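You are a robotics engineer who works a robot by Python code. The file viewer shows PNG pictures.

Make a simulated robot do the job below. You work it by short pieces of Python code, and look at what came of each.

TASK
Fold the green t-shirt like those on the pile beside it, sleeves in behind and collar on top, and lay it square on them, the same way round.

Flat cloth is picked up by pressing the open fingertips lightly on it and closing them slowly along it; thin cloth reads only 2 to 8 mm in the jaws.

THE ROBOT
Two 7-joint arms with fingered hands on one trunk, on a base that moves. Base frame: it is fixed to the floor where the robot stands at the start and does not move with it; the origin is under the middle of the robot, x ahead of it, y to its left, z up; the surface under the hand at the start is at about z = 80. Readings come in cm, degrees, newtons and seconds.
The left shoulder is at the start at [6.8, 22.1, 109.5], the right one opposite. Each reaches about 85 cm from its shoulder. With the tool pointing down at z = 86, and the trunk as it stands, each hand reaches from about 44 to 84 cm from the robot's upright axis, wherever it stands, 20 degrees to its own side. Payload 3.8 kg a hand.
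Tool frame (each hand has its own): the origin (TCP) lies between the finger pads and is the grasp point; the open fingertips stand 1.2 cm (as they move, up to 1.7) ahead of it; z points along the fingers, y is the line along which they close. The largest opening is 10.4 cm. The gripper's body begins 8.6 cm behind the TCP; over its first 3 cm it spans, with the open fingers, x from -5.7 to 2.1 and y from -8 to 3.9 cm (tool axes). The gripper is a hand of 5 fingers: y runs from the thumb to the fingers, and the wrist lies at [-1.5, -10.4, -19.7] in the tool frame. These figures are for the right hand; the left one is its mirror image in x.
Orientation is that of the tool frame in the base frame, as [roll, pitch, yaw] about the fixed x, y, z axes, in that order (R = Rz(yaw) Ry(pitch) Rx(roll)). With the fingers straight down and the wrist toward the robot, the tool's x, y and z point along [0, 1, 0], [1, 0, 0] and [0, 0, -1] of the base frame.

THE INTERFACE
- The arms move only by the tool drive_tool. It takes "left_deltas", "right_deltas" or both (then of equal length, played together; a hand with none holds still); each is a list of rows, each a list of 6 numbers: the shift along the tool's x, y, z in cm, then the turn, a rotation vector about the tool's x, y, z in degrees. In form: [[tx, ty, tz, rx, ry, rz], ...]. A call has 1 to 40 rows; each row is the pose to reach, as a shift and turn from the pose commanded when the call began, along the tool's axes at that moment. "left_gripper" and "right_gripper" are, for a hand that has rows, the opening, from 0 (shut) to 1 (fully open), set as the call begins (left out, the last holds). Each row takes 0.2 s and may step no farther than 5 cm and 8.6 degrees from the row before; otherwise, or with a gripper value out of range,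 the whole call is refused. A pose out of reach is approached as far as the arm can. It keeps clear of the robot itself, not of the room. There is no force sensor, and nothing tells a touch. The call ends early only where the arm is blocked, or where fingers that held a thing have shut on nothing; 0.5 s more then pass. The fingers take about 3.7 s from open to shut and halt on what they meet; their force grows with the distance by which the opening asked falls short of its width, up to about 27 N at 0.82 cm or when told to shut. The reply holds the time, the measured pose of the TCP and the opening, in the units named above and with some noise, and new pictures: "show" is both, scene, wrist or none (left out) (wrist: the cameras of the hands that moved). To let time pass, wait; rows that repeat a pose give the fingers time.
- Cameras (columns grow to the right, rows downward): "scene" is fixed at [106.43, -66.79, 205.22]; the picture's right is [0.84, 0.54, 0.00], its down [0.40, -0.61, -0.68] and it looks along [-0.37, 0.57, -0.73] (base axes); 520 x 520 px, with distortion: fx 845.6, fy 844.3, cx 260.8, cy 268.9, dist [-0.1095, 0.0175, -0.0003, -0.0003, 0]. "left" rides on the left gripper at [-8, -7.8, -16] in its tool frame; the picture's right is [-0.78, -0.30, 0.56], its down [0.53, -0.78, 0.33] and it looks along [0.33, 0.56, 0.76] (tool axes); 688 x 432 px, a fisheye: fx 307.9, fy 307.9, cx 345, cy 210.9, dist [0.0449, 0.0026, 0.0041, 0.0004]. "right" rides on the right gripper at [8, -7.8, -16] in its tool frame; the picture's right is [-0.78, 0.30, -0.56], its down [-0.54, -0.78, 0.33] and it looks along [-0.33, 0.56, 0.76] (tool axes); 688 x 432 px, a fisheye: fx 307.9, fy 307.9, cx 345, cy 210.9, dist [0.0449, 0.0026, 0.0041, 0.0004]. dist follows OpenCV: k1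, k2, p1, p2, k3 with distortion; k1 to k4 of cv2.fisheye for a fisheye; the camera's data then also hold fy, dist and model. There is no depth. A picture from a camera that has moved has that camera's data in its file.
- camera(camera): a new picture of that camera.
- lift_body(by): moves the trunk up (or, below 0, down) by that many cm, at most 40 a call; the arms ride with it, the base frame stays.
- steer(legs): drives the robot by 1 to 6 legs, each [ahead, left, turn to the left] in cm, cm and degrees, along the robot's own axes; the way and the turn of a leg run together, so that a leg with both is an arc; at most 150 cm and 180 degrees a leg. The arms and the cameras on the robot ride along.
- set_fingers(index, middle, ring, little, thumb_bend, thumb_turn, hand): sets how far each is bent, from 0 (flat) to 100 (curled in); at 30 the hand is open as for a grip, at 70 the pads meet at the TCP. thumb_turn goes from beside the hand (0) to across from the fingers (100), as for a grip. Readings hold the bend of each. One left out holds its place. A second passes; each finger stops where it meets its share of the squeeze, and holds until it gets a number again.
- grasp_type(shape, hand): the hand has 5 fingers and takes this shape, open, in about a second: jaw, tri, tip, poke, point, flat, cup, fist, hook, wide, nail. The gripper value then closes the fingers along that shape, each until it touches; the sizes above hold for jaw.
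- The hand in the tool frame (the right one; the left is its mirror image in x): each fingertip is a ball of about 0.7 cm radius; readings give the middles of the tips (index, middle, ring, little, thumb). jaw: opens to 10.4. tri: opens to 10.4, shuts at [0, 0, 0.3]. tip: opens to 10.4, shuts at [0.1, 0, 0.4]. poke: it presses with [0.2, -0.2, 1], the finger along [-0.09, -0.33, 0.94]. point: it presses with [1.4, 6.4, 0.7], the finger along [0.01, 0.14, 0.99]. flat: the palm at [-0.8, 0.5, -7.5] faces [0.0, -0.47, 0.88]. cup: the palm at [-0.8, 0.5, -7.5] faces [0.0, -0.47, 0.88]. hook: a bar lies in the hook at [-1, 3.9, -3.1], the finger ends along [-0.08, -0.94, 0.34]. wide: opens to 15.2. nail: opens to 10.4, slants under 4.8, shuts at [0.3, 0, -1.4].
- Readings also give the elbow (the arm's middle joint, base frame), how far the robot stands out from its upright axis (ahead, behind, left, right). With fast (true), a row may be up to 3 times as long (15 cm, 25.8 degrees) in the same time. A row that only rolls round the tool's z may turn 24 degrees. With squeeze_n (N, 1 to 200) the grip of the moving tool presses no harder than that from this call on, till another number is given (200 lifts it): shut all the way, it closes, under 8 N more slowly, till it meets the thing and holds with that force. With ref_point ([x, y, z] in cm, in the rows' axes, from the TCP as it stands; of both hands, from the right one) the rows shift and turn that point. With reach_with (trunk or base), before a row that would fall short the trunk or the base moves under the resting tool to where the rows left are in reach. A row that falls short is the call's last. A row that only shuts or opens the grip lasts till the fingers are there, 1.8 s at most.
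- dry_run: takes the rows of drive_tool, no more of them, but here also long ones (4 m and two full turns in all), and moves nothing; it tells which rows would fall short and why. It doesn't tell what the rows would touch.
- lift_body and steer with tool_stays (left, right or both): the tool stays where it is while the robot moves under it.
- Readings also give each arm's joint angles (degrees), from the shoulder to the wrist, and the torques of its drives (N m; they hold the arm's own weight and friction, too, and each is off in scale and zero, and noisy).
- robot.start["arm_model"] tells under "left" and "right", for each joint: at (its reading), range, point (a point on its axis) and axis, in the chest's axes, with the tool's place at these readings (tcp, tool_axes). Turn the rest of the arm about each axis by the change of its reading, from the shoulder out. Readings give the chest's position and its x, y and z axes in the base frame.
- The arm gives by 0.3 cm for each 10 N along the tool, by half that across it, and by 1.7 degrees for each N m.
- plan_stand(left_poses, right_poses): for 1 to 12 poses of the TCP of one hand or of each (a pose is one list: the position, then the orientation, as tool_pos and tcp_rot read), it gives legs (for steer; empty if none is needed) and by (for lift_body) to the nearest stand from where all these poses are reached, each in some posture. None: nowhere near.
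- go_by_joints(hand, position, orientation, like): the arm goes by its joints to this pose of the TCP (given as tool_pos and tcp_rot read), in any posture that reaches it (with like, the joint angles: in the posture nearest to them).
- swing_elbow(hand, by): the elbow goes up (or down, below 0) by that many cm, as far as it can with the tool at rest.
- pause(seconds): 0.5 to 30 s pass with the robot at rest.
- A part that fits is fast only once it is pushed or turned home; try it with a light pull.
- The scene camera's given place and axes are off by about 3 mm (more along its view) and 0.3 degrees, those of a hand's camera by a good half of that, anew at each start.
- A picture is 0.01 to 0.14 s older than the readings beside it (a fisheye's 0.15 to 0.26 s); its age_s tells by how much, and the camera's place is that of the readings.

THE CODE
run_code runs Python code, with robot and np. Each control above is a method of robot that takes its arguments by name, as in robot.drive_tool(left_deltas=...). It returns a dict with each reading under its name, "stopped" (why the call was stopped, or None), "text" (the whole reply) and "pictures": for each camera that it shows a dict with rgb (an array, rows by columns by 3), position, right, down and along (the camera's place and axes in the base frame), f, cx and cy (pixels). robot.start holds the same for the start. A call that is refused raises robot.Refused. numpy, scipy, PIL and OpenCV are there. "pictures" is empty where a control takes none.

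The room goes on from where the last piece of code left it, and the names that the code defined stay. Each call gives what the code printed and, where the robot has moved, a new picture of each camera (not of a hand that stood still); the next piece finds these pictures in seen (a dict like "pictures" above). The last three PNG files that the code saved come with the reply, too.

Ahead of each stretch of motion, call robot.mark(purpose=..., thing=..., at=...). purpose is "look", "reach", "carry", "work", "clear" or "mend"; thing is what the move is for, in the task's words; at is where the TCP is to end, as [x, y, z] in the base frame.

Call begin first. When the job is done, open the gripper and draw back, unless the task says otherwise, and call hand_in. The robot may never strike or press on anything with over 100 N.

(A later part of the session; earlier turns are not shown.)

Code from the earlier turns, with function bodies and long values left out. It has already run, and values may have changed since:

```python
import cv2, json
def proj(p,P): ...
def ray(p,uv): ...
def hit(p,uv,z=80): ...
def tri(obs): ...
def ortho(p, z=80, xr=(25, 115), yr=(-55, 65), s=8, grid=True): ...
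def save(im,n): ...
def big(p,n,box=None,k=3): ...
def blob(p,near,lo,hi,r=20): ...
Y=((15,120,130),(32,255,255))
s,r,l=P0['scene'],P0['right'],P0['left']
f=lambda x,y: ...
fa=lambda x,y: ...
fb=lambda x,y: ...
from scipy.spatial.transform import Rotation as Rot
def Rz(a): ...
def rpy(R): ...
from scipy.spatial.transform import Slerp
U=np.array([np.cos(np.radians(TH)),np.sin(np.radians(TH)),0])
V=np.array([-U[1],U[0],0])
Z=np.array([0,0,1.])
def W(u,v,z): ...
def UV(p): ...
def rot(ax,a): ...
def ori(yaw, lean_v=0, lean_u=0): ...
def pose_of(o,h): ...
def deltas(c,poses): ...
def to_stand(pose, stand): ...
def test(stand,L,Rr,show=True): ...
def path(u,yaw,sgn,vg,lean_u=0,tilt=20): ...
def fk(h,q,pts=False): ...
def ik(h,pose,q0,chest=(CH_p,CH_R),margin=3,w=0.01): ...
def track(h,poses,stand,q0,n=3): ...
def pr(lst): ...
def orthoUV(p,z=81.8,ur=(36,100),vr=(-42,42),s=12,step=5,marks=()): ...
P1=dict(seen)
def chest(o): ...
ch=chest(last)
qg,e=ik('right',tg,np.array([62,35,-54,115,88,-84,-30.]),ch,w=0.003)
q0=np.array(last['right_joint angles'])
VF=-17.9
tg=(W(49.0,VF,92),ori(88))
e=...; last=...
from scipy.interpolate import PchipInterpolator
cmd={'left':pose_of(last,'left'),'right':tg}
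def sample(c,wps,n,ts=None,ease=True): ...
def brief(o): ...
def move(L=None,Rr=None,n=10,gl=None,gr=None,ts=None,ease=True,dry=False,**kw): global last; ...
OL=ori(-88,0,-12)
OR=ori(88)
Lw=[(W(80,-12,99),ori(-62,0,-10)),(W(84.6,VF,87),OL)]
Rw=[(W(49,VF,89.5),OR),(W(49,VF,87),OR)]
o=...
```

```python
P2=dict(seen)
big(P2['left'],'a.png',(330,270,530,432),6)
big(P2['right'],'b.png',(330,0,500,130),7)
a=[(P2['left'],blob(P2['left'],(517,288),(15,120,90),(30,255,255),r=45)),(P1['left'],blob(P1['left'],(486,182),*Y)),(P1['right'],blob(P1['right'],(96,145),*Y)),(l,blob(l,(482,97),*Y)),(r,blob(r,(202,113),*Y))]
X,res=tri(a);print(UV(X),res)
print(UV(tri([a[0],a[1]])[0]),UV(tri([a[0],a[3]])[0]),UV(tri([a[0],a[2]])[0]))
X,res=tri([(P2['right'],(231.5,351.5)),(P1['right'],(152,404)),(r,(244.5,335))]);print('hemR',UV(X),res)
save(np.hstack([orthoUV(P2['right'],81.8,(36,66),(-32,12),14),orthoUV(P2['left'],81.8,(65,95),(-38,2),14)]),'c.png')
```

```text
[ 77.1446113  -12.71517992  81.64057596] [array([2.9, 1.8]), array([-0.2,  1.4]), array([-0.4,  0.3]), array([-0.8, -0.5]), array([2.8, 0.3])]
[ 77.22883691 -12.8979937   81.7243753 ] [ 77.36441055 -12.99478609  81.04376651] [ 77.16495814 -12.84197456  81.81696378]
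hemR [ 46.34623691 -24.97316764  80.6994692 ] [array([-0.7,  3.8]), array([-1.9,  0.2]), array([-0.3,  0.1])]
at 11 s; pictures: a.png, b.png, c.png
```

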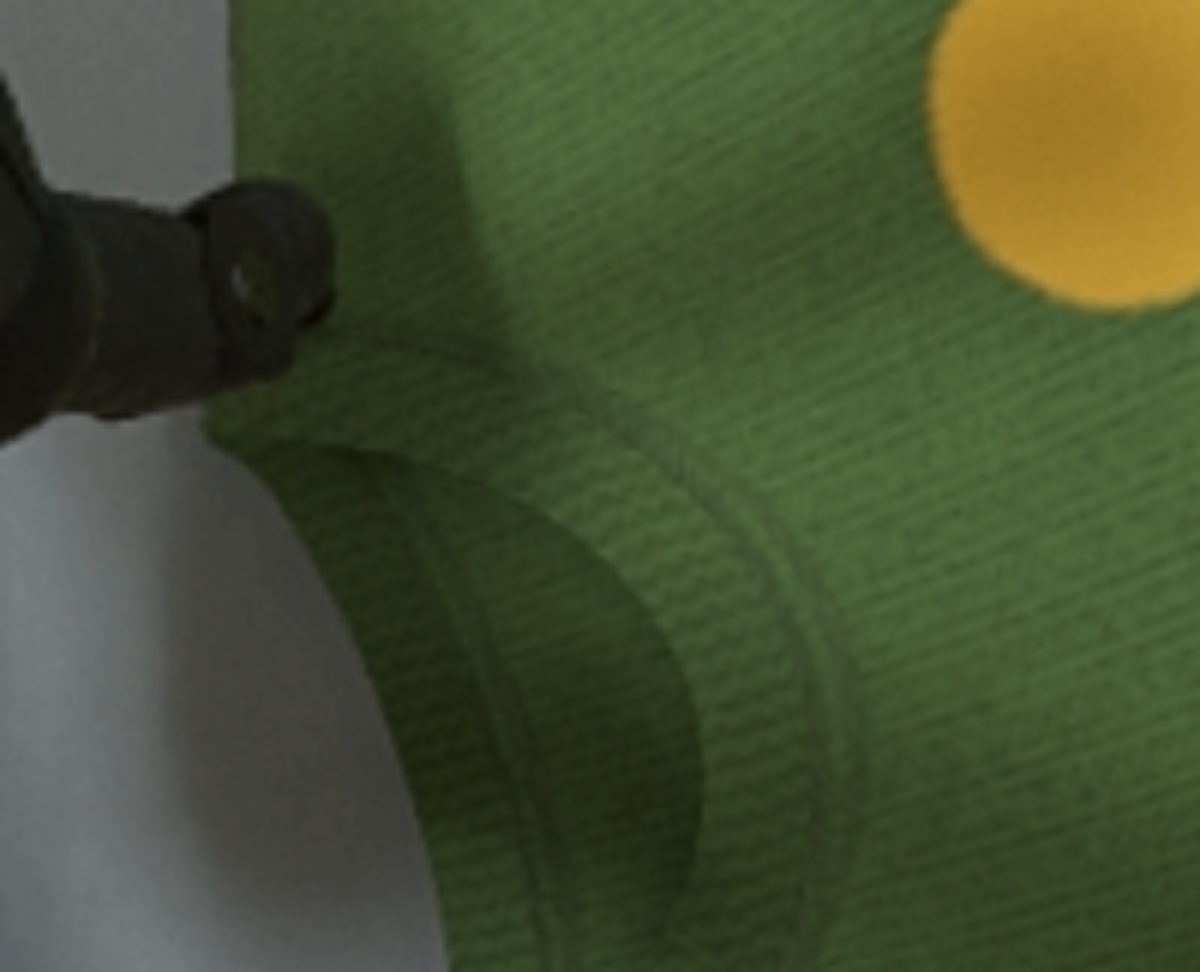

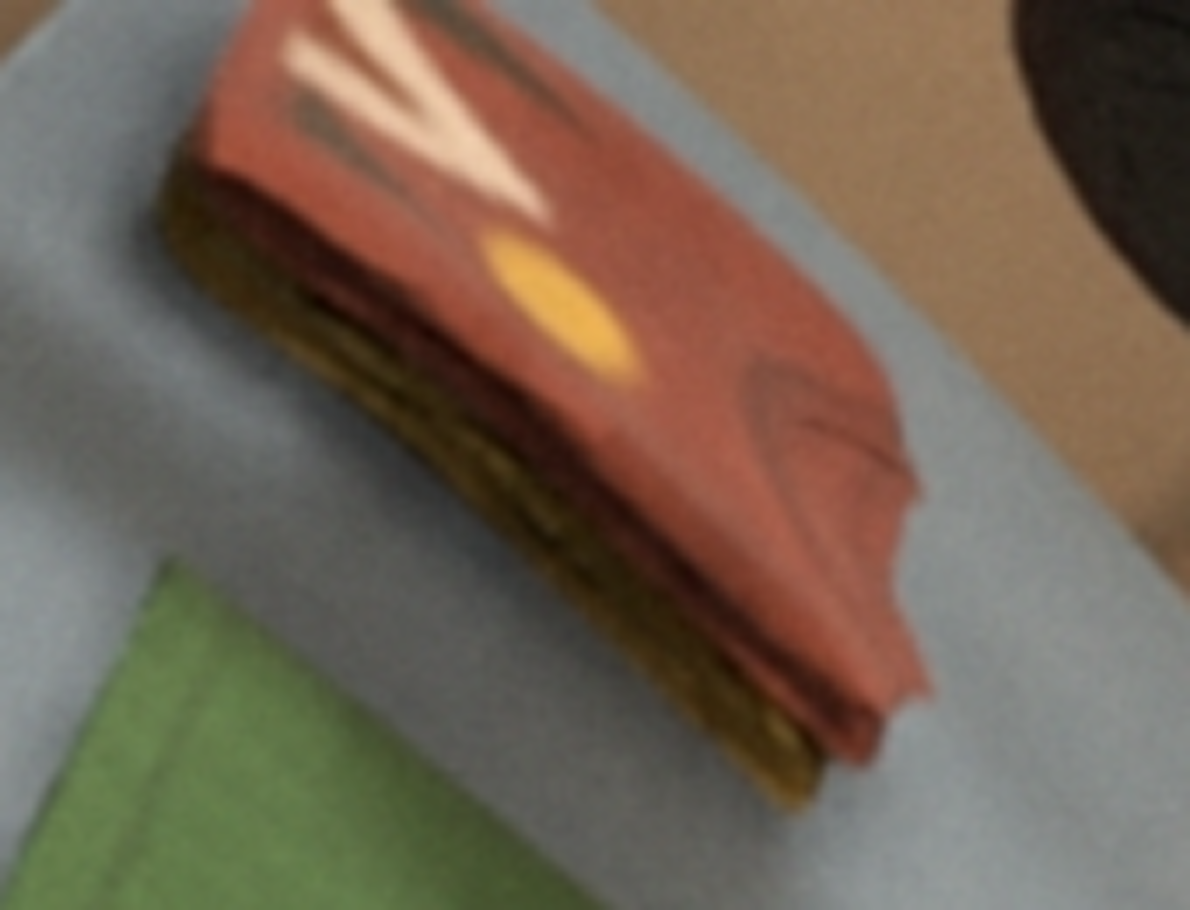

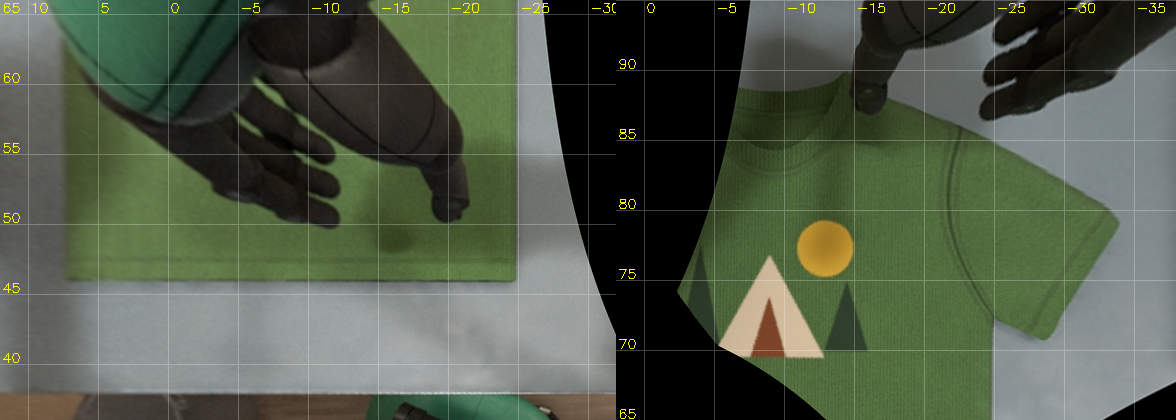

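```python
def jac(h,o):
    q=np.array(o[h+'_joint angles'],float);c=chest(o);p0,_=fk(h,q);J=[]
    for i in range(7):
        d=q.copy();d[i]+=0.1;J.append(c[1]@(fk(h,d)[0]-p0)/np.radians(0.1)/100)
    return np.array(J)
def force(o,ref):
    out={}
    w=1/np.array([0.35,0.25,0.25,0.2,0.06,0.06,0.04])
    for h in ('left','right'):
        dt=np.array(o[h+'_joint torques'])-np.array(ref[h+'_joint torques'])
        F=np.linalg.lstsq(jac(h,o)*w[:,None],-dt*w,rcond=None)[0]
        out[h]=UV(F).round(1).tolist()
    return out
ref0=last
OL=ori(-88,2,-7);OR=ori(88,-1.3,0)
uS,uH=84.6,48.5
robot.mark(purpose='reach',thing='green t-shirt (shoulder and hem, on the right fold line)',at=list(map(float,W(uH,VF,82.4))))
o=move([(W(uS,VF,82.7),OL)],[(W(uH,VF,82.7),OR)],n=6)
print(force(o,ref0)); ref1=o
```

```text
t 13.1 stopped None
left uvz [ 84.55 -17.9   82.69] err [-0.05 -0.   -0.01] ang 0.2 w 5.18 bend [50.0, 50.0, 50.0, 50.0, 50.0, 100.0]
    tipz [82.3  82.53 83.18 84.49 82.29] q [79.0, 23.0, -45.0, 41.6, 80.6, -69.7, -63.7] tq [19.41, 1.61, 4.74, 4.72, 0.49, 0.51, 0.1]
right uvz [ 48.51 -17.95  82.69] err [ 0.01 -0.05 -0.01] ang 0.4 w 5.12 bend [50.0, 50.0, 50.0, 50.0, 50.0, 100.0]
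    tipz [82.34 82.35 82.8  83.92 82.4 ] q [61.9, 25.1, -59.5, 107.7, 83.2, -80.5, -40.9] tq [15.16, 0.88, 4.22, 7.46, 0.66, 0.6, -0.1]
{'left': [1.0, -0.4, -0.6], 'right': [-0.2, -0.4, 1.3]}
at 13 s; pictures: scene, right, left
```

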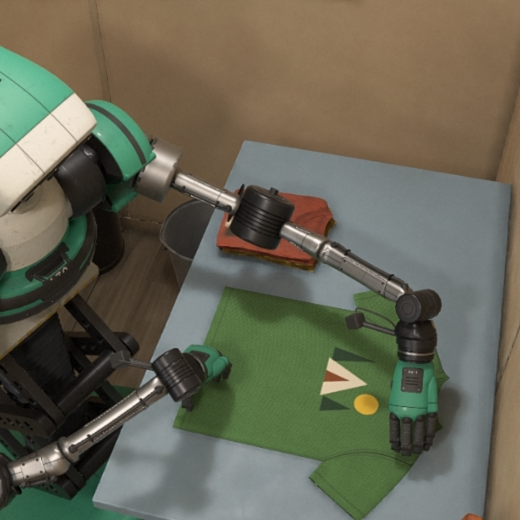

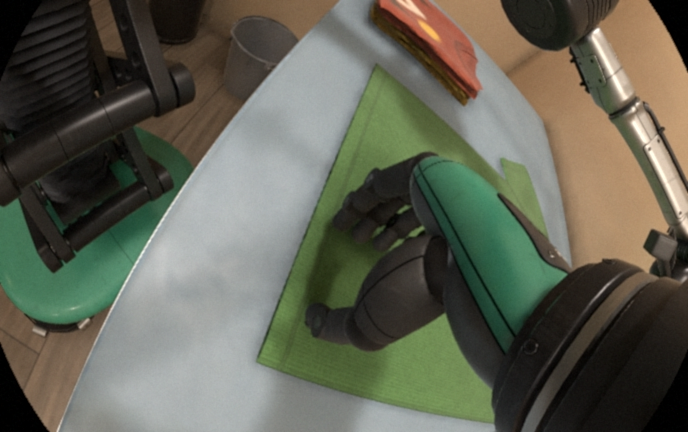

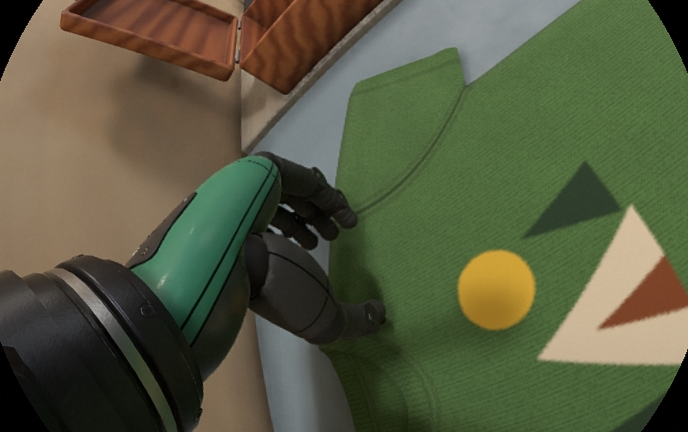

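```python
uS=84.1
o=move([(W(uS,VF,82.0),OL)],[(W(uH,VF,82.0),OR)],n=3)
print(force(o,ref1))
```

```text
t 14.1 stopped None
left uvz [ 84.1  -17.91  81.98] err [-0.   -0.01 -0.02] ang 0.1 w 5.18 bend [50.0, 50.0, 50.0, 50.0, 50.0, 100.0]
    tipz [81.59 81.81 82.47 83.78 81.58] q [77.3, 23.9, -45.0, 44.1, 80.3, -69.1, -62.6] tq [19.39, 0.99, 5.3, 4.32, 0.61, 0.5, 0.03]
right uvz [ 48.53 -17.91  81.91] err [ 0.03 -0.01 -0.09] ang 0.3 w 5.12 bend [50.0, 50.0, 50.0, 50.0, 50.0, 100.0]
    tipz [81.57 81.57 82.03 83.15 81.61] q [61.3, 25.1, -59.9, 107.3, 82.7, -79.9, -41.6] tq [15.22, 0.23, 4.24, 7.42, 0.49, 0.55, 0.04]
{'left': [0.1, 0.5, 0.2], 'right': [-0.2, -0.0, 0.3]}
at 14 s; pictures: scene, right, left
```

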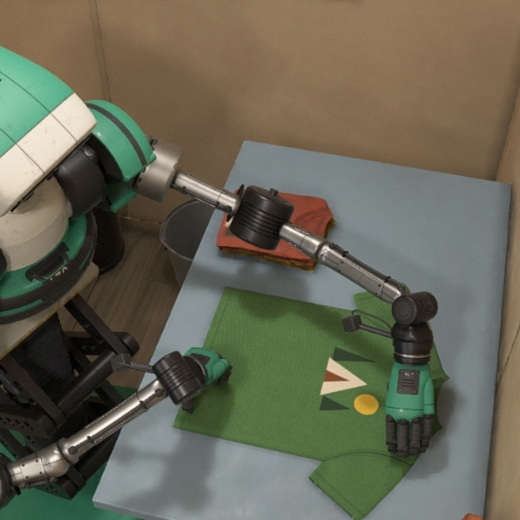

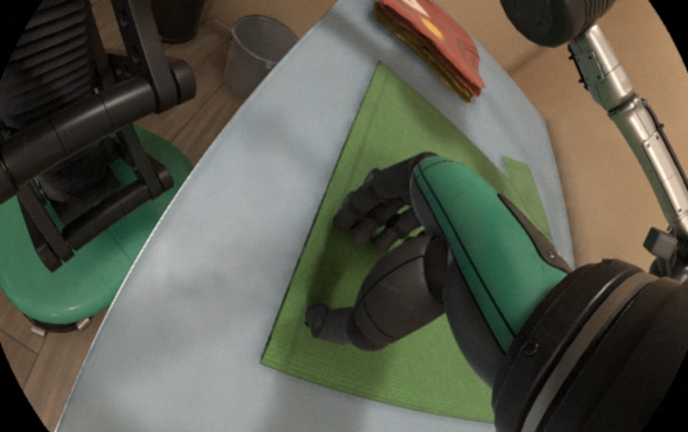

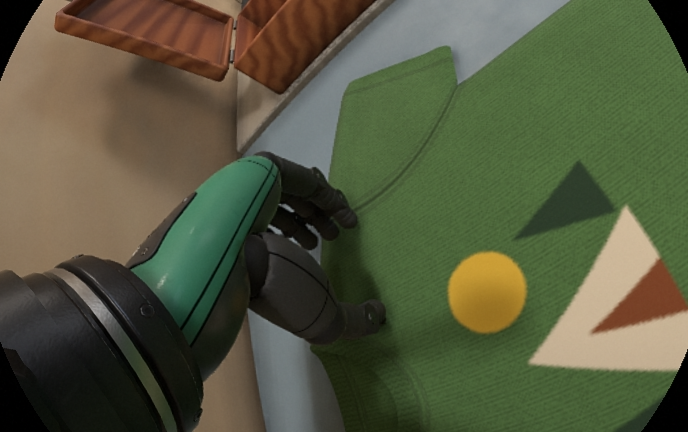

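```python
o=move([(W(uS,VF,81.5),OL)],[(W(uH,VF,81.5),OR)],n=2)
print(force(o,ref1))
```

```text
t 15.2 stopped None
left uvz [ 84.07 -17.91  81.72] err [-0.03 -0.01  0.22] ang 0.2 w 5.22 bend [50.0, 50.0, 50.0, 50.0, 50.0, 100.0]
    tipz [81.32 81.55 82.21 83.52 81.33] q [77.3, 23.5, -45.0, 43.4, 80.2, -68.8, -63.1] tq [16.99, 0.77, 3.97, 3.54, 0.31, 0.3, 0.05]
right uvz [ 48.52 -17.85  81.88] err [0.02 0.05 0.38] ang 0.2 w 5.25 bend [50.0, 50.0, 50.0, 50.0, 51.0, 100.0]
    tipz [81.54 81.55 82.01 83.14 81.57] q [61.1, 25.0, -59.9, 107.2, 82.5, -79.6, -41.8] tq [11.36, 2.95, 2.21, 5.87, 0.24, 0.27, -0.14]
{'left': [0.0, 1.0, 4.2], 'right': [-0.1, -0.7, 7.6]}
at 15 s; pictures: scene
```

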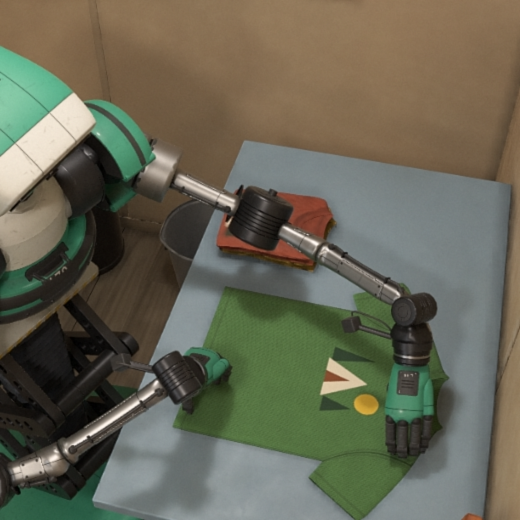

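```python
robot.mark(purpose='work',thing='green t-shirt (pinch the right fold line)',at=list(map(float,W(uH,VF,81.6))))
o=move([(W(uS,VF,81.45),OL)],[(W(uH,VF,81.6),OR)],n=11,gl=0,gr=0,show='both')
print(force(o,ref1)); print(o['left_fingertips'],o['right_fingertips'])
big(o['pictures']['right'],'a.png',(220,150,460,400),4)
big(o['pictures']['left'],'b.png',(230,150,470,400),4)
```

```text
t 19.8 stopped None
left uvz [ 84.07 -17.91  81.7 ] err [-0.03 -0.01  0.25] ang 0.2 w 0.0 bend [70.0, 71.0, 72.0, 72.0, 69.0, 100.0]
    tipz [81.15 81.49 81.89 83.45 81.29] q [77.2, 23.6, -44.9, 43.5, 80.4, -68.8, -63.2] tq [17.06, 1.18, 4.14, 3.75, 0.28, 0.49, 0.03]
right uvz [ 48.55 -17.89  81.86] err [0.05 0.01 0.26] ang 0.3 w 0.0 bend [70.0, 71.0, 72.0, 72.0, 69.0, 100.0]
    tipz [81.44 81.57 81.66 83.15 81.53] q [61.0, 25.2, -59.8, 107.3, 82.5, -79.5, -42.0] tq [12.36, 1.59, 2.05, 6.46, 0.36, 0.14, -0.01]
{'left': [-0.7, 1.0, 3.8], 'right': [0.8, -0.9, 6.5]}
[[-0.63, 0.29, 0.49], [1.08, 0.28, 0.36], [2.71, -0.03, 0.14], [4.25, 0.14, -1.24], [-0.02, -1.17, 0.36]] [[0.55, 0.26, 0.42], [-1.33, 0.07, 0.3], [-2.74, -0.1, 0.21], [-4.22, 0.19, -1.27], [-0.01, -0.97, 0.31]]
at 20 s; pictures: scene, right, left, a.png, b.png
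```

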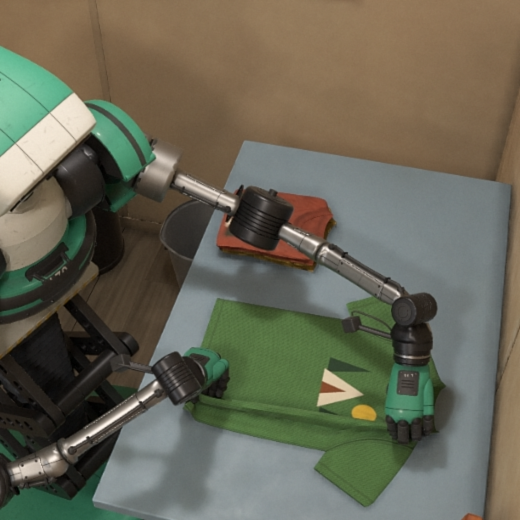

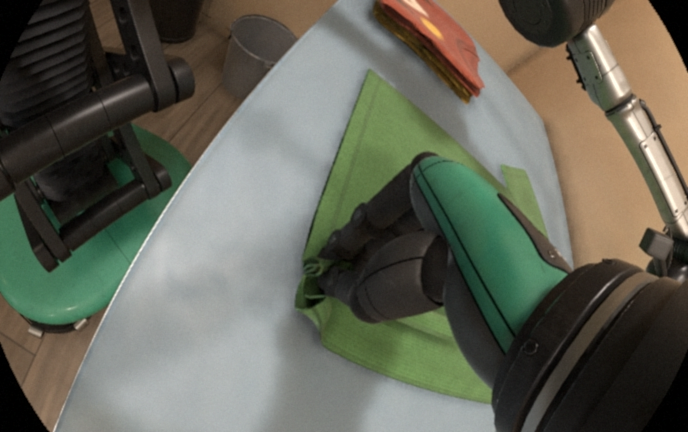

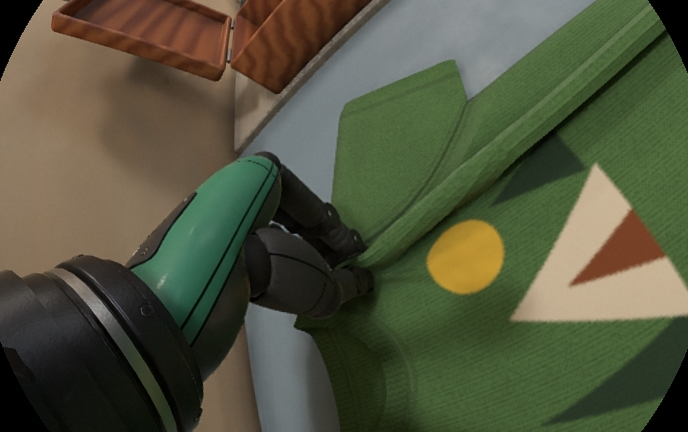

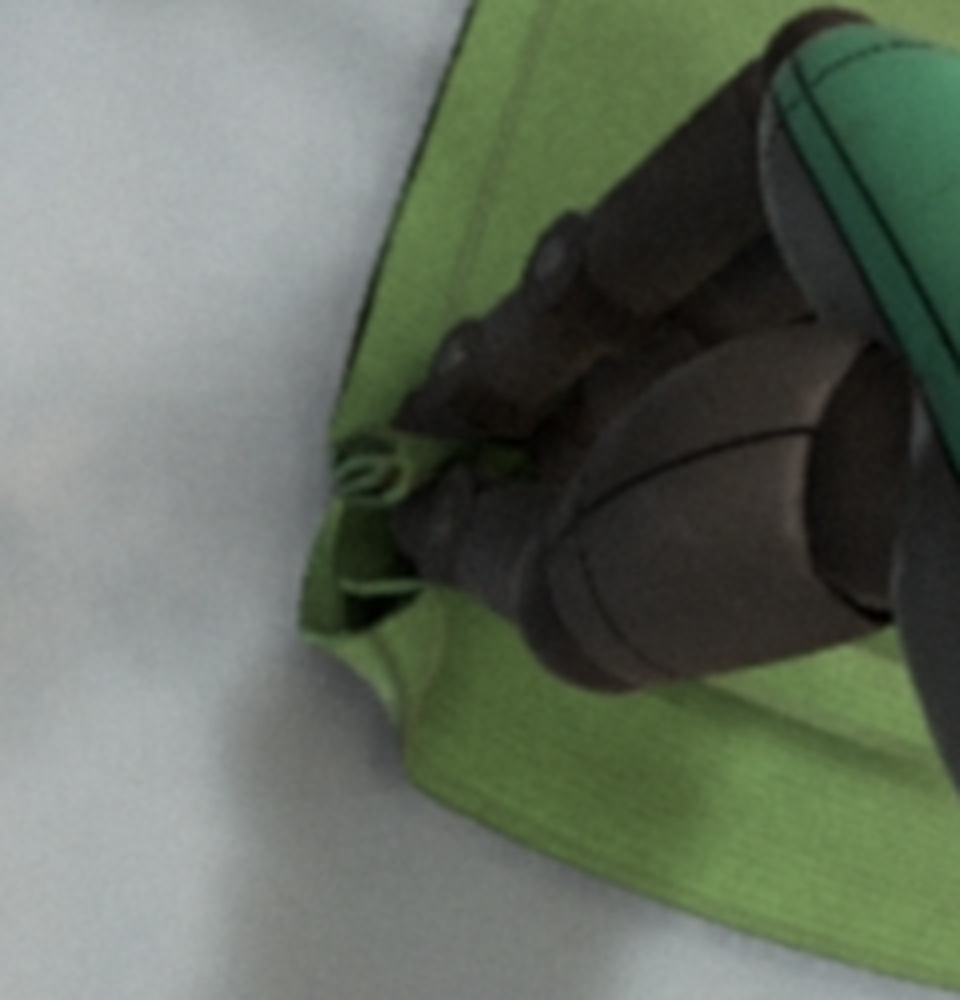

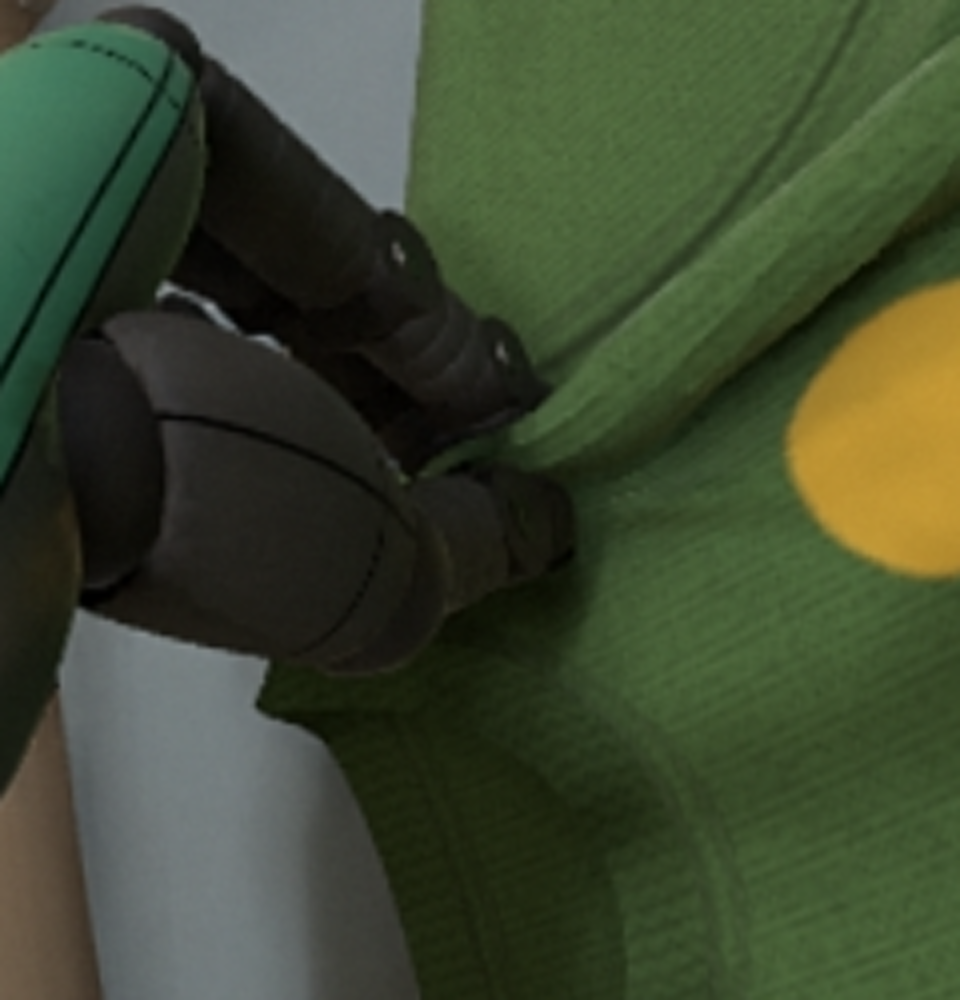

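```python
robot.mark(purpose='work',thing='green t-shirt (lift by the right fold line)',at=list(map(float,W(uH,-16.5,93))))
o=move([(W(uS,VF,84),OL),(W(uS,-16.8,93),ori(-88,1,-10))],[(W(uH,VF,84),OR),(W(uH,-16.8,93),ori(88,0,0))],n=9,ts=[0,0.3,1],show='both')
big(o['pictures']['right'],'a.png',(200,130,480,420),4)
big(o['pictures']['scene'],'b.png',(150,260,470,520),4)
```

```text
t 22.1 stopped None
left uvz [ 84.11 -16.81  92.99] err [ 0.01 -0.01 -0.01] ang 0.2 w 0.0 bend [70.0, 71.0, 72.0, 72.0, 69.0, 100.0]
    tipz [92.41 92.83 93.31 94.94 92.61] q [85.4, 28.7, -46.2, 53.2, 80.3, -76.9, -54.2] tq [19.42, 0.5, 6.06, 3.71, 0.41, 0.69, 0.02]
right uvz [ 48.51 -16.76  92.98] err [ 0.01  0.04 -0.02] ang 0.1 w 0.0 bend [70.0, 71.0, 72.0, 72.0, 69.0, 100.0]
    tipz [92.56 92.57 92.77 94.24 92.67] q [72.2, 19.7, -54.1, 108.7, 89.4, -89.1, -30.7] tq [16.28, 0.8, 4.68, 6.12, 0.67, 0.62, 0.06]
at 22 s; pictures: scene, right, left, a.png, b.png
```

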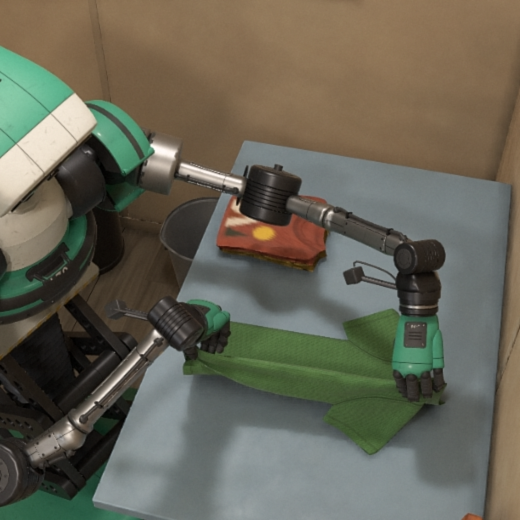

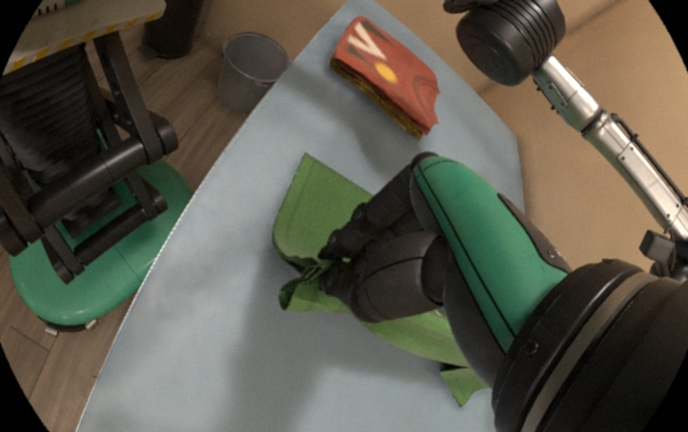

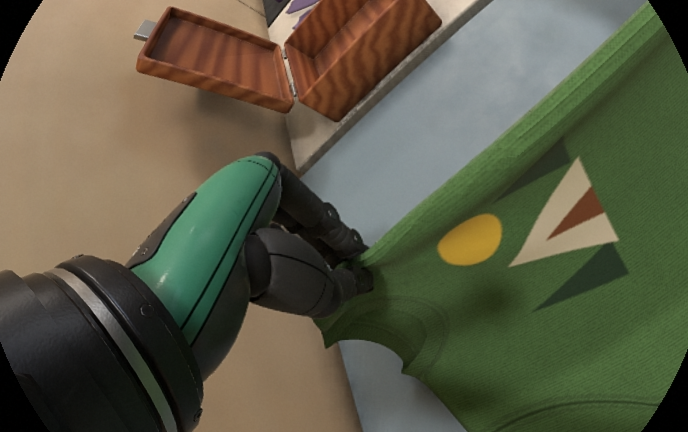

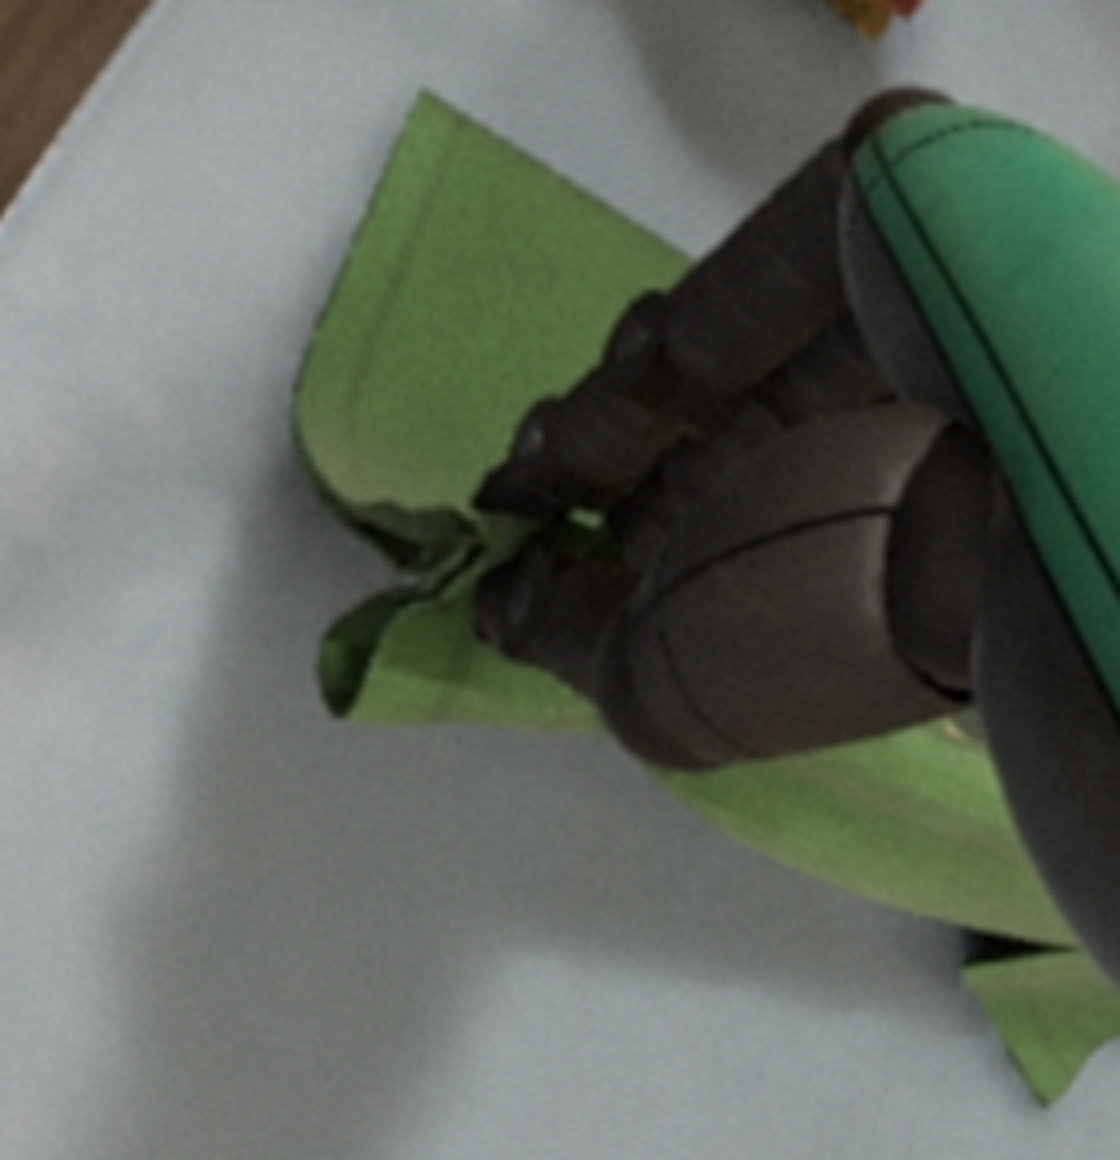

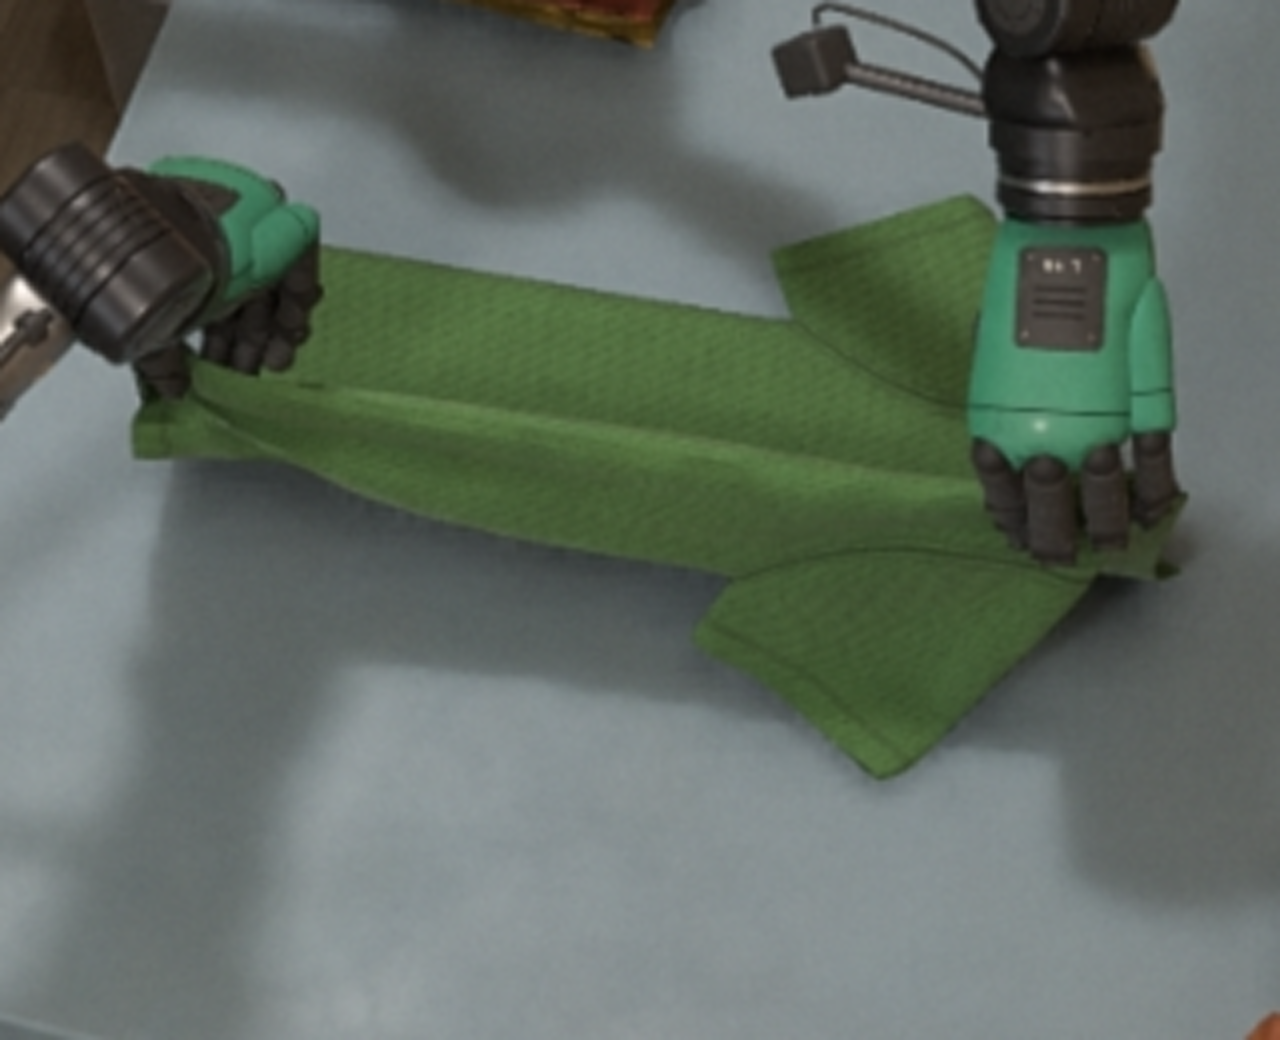

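```python
Lw=[(W(uS,-15.5,115.5),ori(-88,0,-17))];Rw=[(W(uH,-15.5,115.5),ori(88,0,0))]
o=move(Lw,Rw,n=14,dry=True)
if 'short' not in o['text']:
    robot.mark(purpose='work',thing='green t-shirt (lift by the right fold line)',at=list(map(float,Rw[-1][0])))
    o=move(Lw,Rw,n=14,show='both')
    big(o['pictures']['scene'],'b.png',(130,180,490,480),3)
```

```text
every row is in reach
left fingertips at the last pose, as now bent (base frame): [[84.4, 11.4, 115.0], [85.8, 11.9, 115.4], [87.1, 12.8, 116.2], [88.2, 13.1, 117.9], [84.4, 13.0, 115.1]]
right fingertips at the last pose, as now bent (base frame): [[50.2, 0.7, 115.1], [52.1, 1.1, 115.1], [53.5, 1.3, 115.4], [54.9, 2.0, 116.7], [51.2, -0.4, 115.2]]
t 25.8 stopped None
left uvz [ 84.13 -15.47 115.4 ] err [ 0.03  0.03 -0.1 ] ang 0.3 w 0.0 bend [70.0, 71.0, 72.0, 72.0, 69.0, 100.0]
    tipz [114.75 115.37 116.06 117.83 115.04] q [114.0, 20.8, -47.7, 35.0, 78.0, -90.6, -56.4] tq [19.61, -0.99, 3.95, 3.73, 0.23, 0.92, 0.0]
right uvz [ 48.56 -15.53 115.48] err [ 0.06 -0.03 -0.02] ang 0.3 w 0.0 bend [70.0, 71.0, 72.0, 72.0, 69.0, 100.0]
    tipz [115.06 115.07 115.26 116.73 115.17] q [108.4, 12.4, -52.8, 88.5, 114.7, -95.3, -22.8] tq [17.45, 1.51, 4.68, 2.24, 0.56, 0.64, 0.01]
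at 26 s; pictures: scene, right, left, b.png
```

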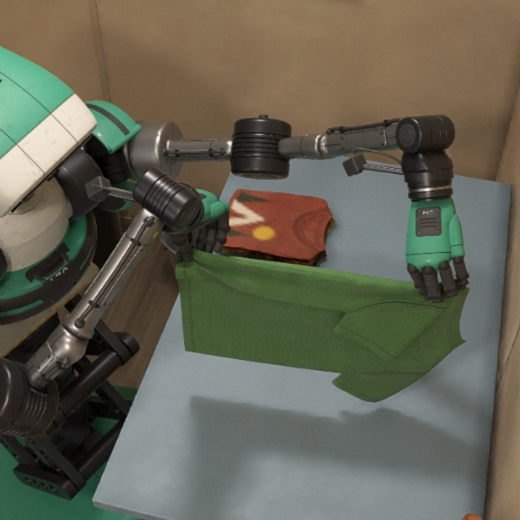

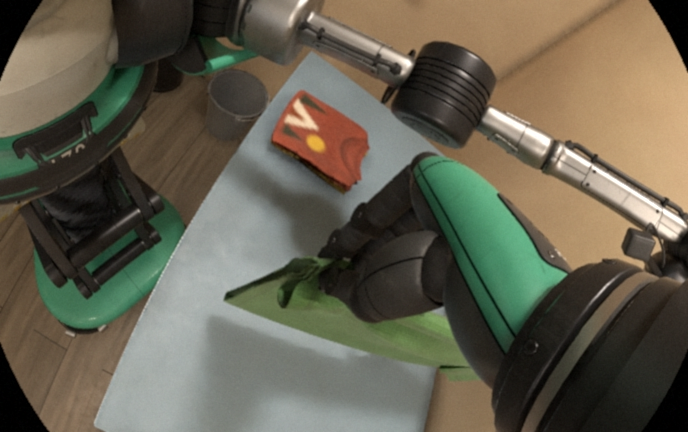

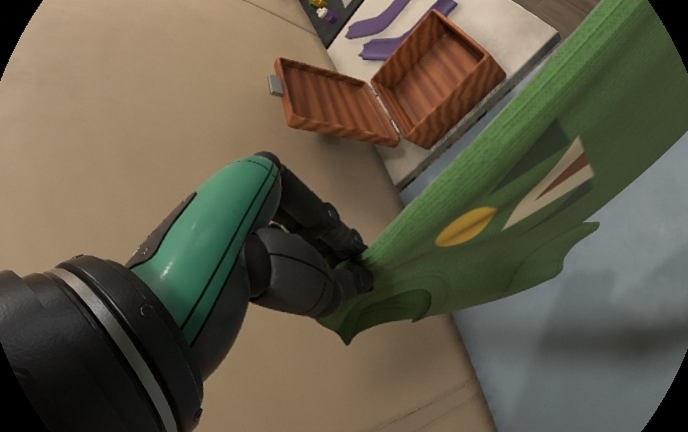

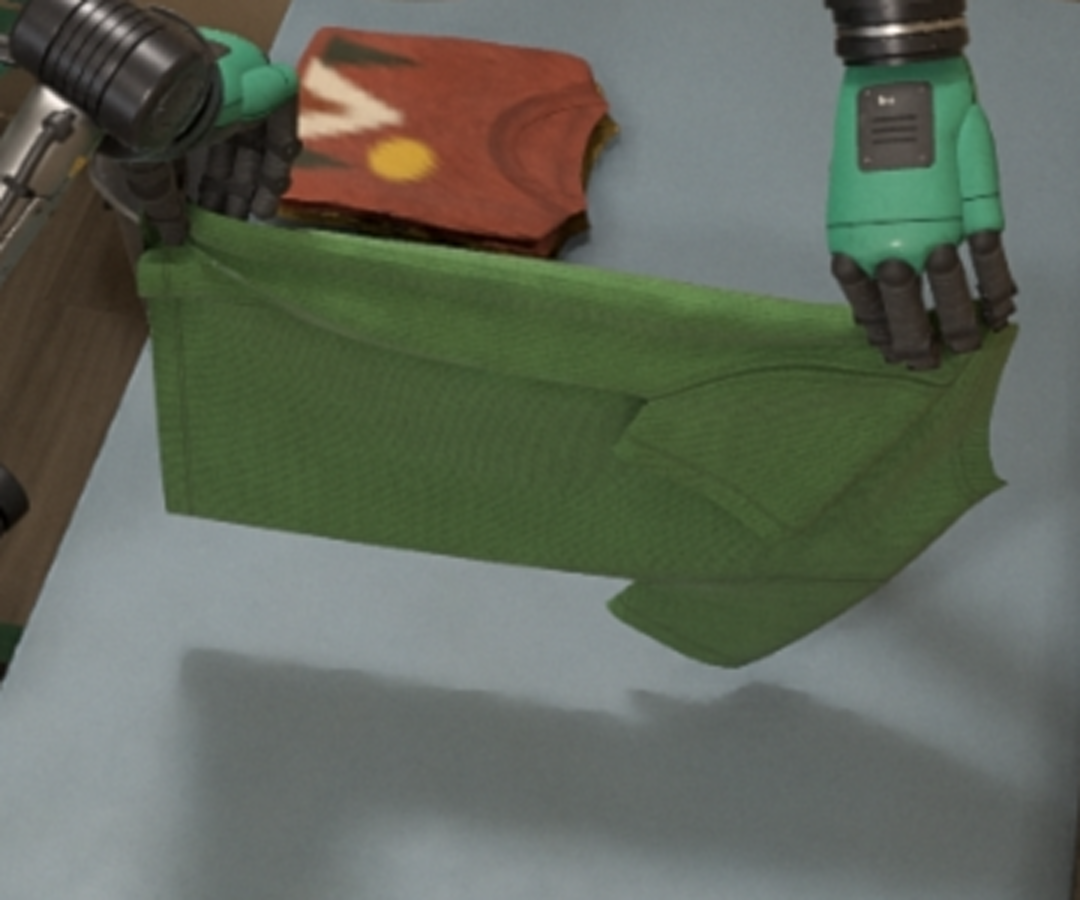

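```python
P3=dict(seen)
def planeV(p,v,ur=(40,96),zr=(76,122),s=16,step=5):
    us=np.arange(ur[0],ur[1],1/s); zs=np.arange(zr[1],zr[0],-1/s)
    B,A=np.meshgrid(zs,us,indexing='ij')
    uv=proj(p,A[...,None]*U+v*V+B[...,None]*Z).astype(np.float32)
    im=np.ascontiguousarray(cv2.remap(p['rgb'],uv[...,0],uv[...,1],cv2.INTER_CUBIC));ov=im.copy()
    for u in range(int(np.ceil(ur[0]/step)*step),int(ur[1]),step):
        c=int((u-ur[0])*s);cv2.line(ov,(c,0),(c,im.shape[0]),(255,255,255),1)
    for z in range(int(np.ceil(zr[0]/step)*step),int(zr[1]),step):
        c=int((zr[1]-z)*s);cv2.line(ov,(0,c),(im.shape[1],c),(255,255,255),1)
    im=cv2.addWeighted(im,0.75,ov,0.25,0)
    for u in range(int(np.ceil(ur[0]/step)*step),int(ur[1]),step): cv2.putText(im,str(u),(int((u-ur[0])*s)+2,12),0,0.45,(255,255,0),1)
    for z in range(int(np.ceil(zr[0]/step)*step),int(zr[1]),step): cv2.putText(im,str(z),(2,int((zr[1]-z)*s)-2),0,0.45,(255,255,0),1)
    return im
save(planeV(P3['scene'],-15.5),'a.png')
g=lambda x,y:(130+x/3-.33,180+y/3-.33)
for n,ob in dict(hemL=[(P3['scene'],g(167,511)),(P3['right'],(224,299))],cufflo=[(P3['scene'],g(607,605)),(P3['right'],(440,379)),(P3['left'],(599,223))],cuffhi=[(P3['scene'],g(738,667)),(P3['left'],(560,273))],colL=[(P3['scene'],g(1006,484)),(P3['left'],(414,321))],colR=[(P3['scene'],g(1017,325)),(P3['left'],(348,344))],flapcorner=[(P3['scene'],g(142,295)),(P3['right'],(283,308))]).items():
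    X,res=tri(ob);print(n,UV(X).round(1),res)
big(P3['right'],'b.png',(210,230,490,400),4)
```

```text
hemL [ 46.3 -16.5  93. ] [array([ 0.6, -0.3]), array([-0.9,  0.2])]
cufflo [ 72.6 -16.7  99.8] [array([ 11.7, -24.2]), array([-26.4,  -9.9]), array([-40.6, -29. ])]
cuffhi [ 78.8 -12.4  83.5] [array([0.8, 0. ]), array([ 0.8, -0.7])]
colL [ 89.9 -12.8 104.1] [array([-2.7,  1.6]), array([-3.2,  3.7])]
colR [ 88.6 -11.3 114.2] [array([-2.6,  2.3]), array([-4.5,  5.2])]
flapcorner [ 46.9 -18.6 113.1] [array([-0.5,  0.4]), array([ 1.3, -0.6])]
at 26 s; pictures: a.png, b.png
```

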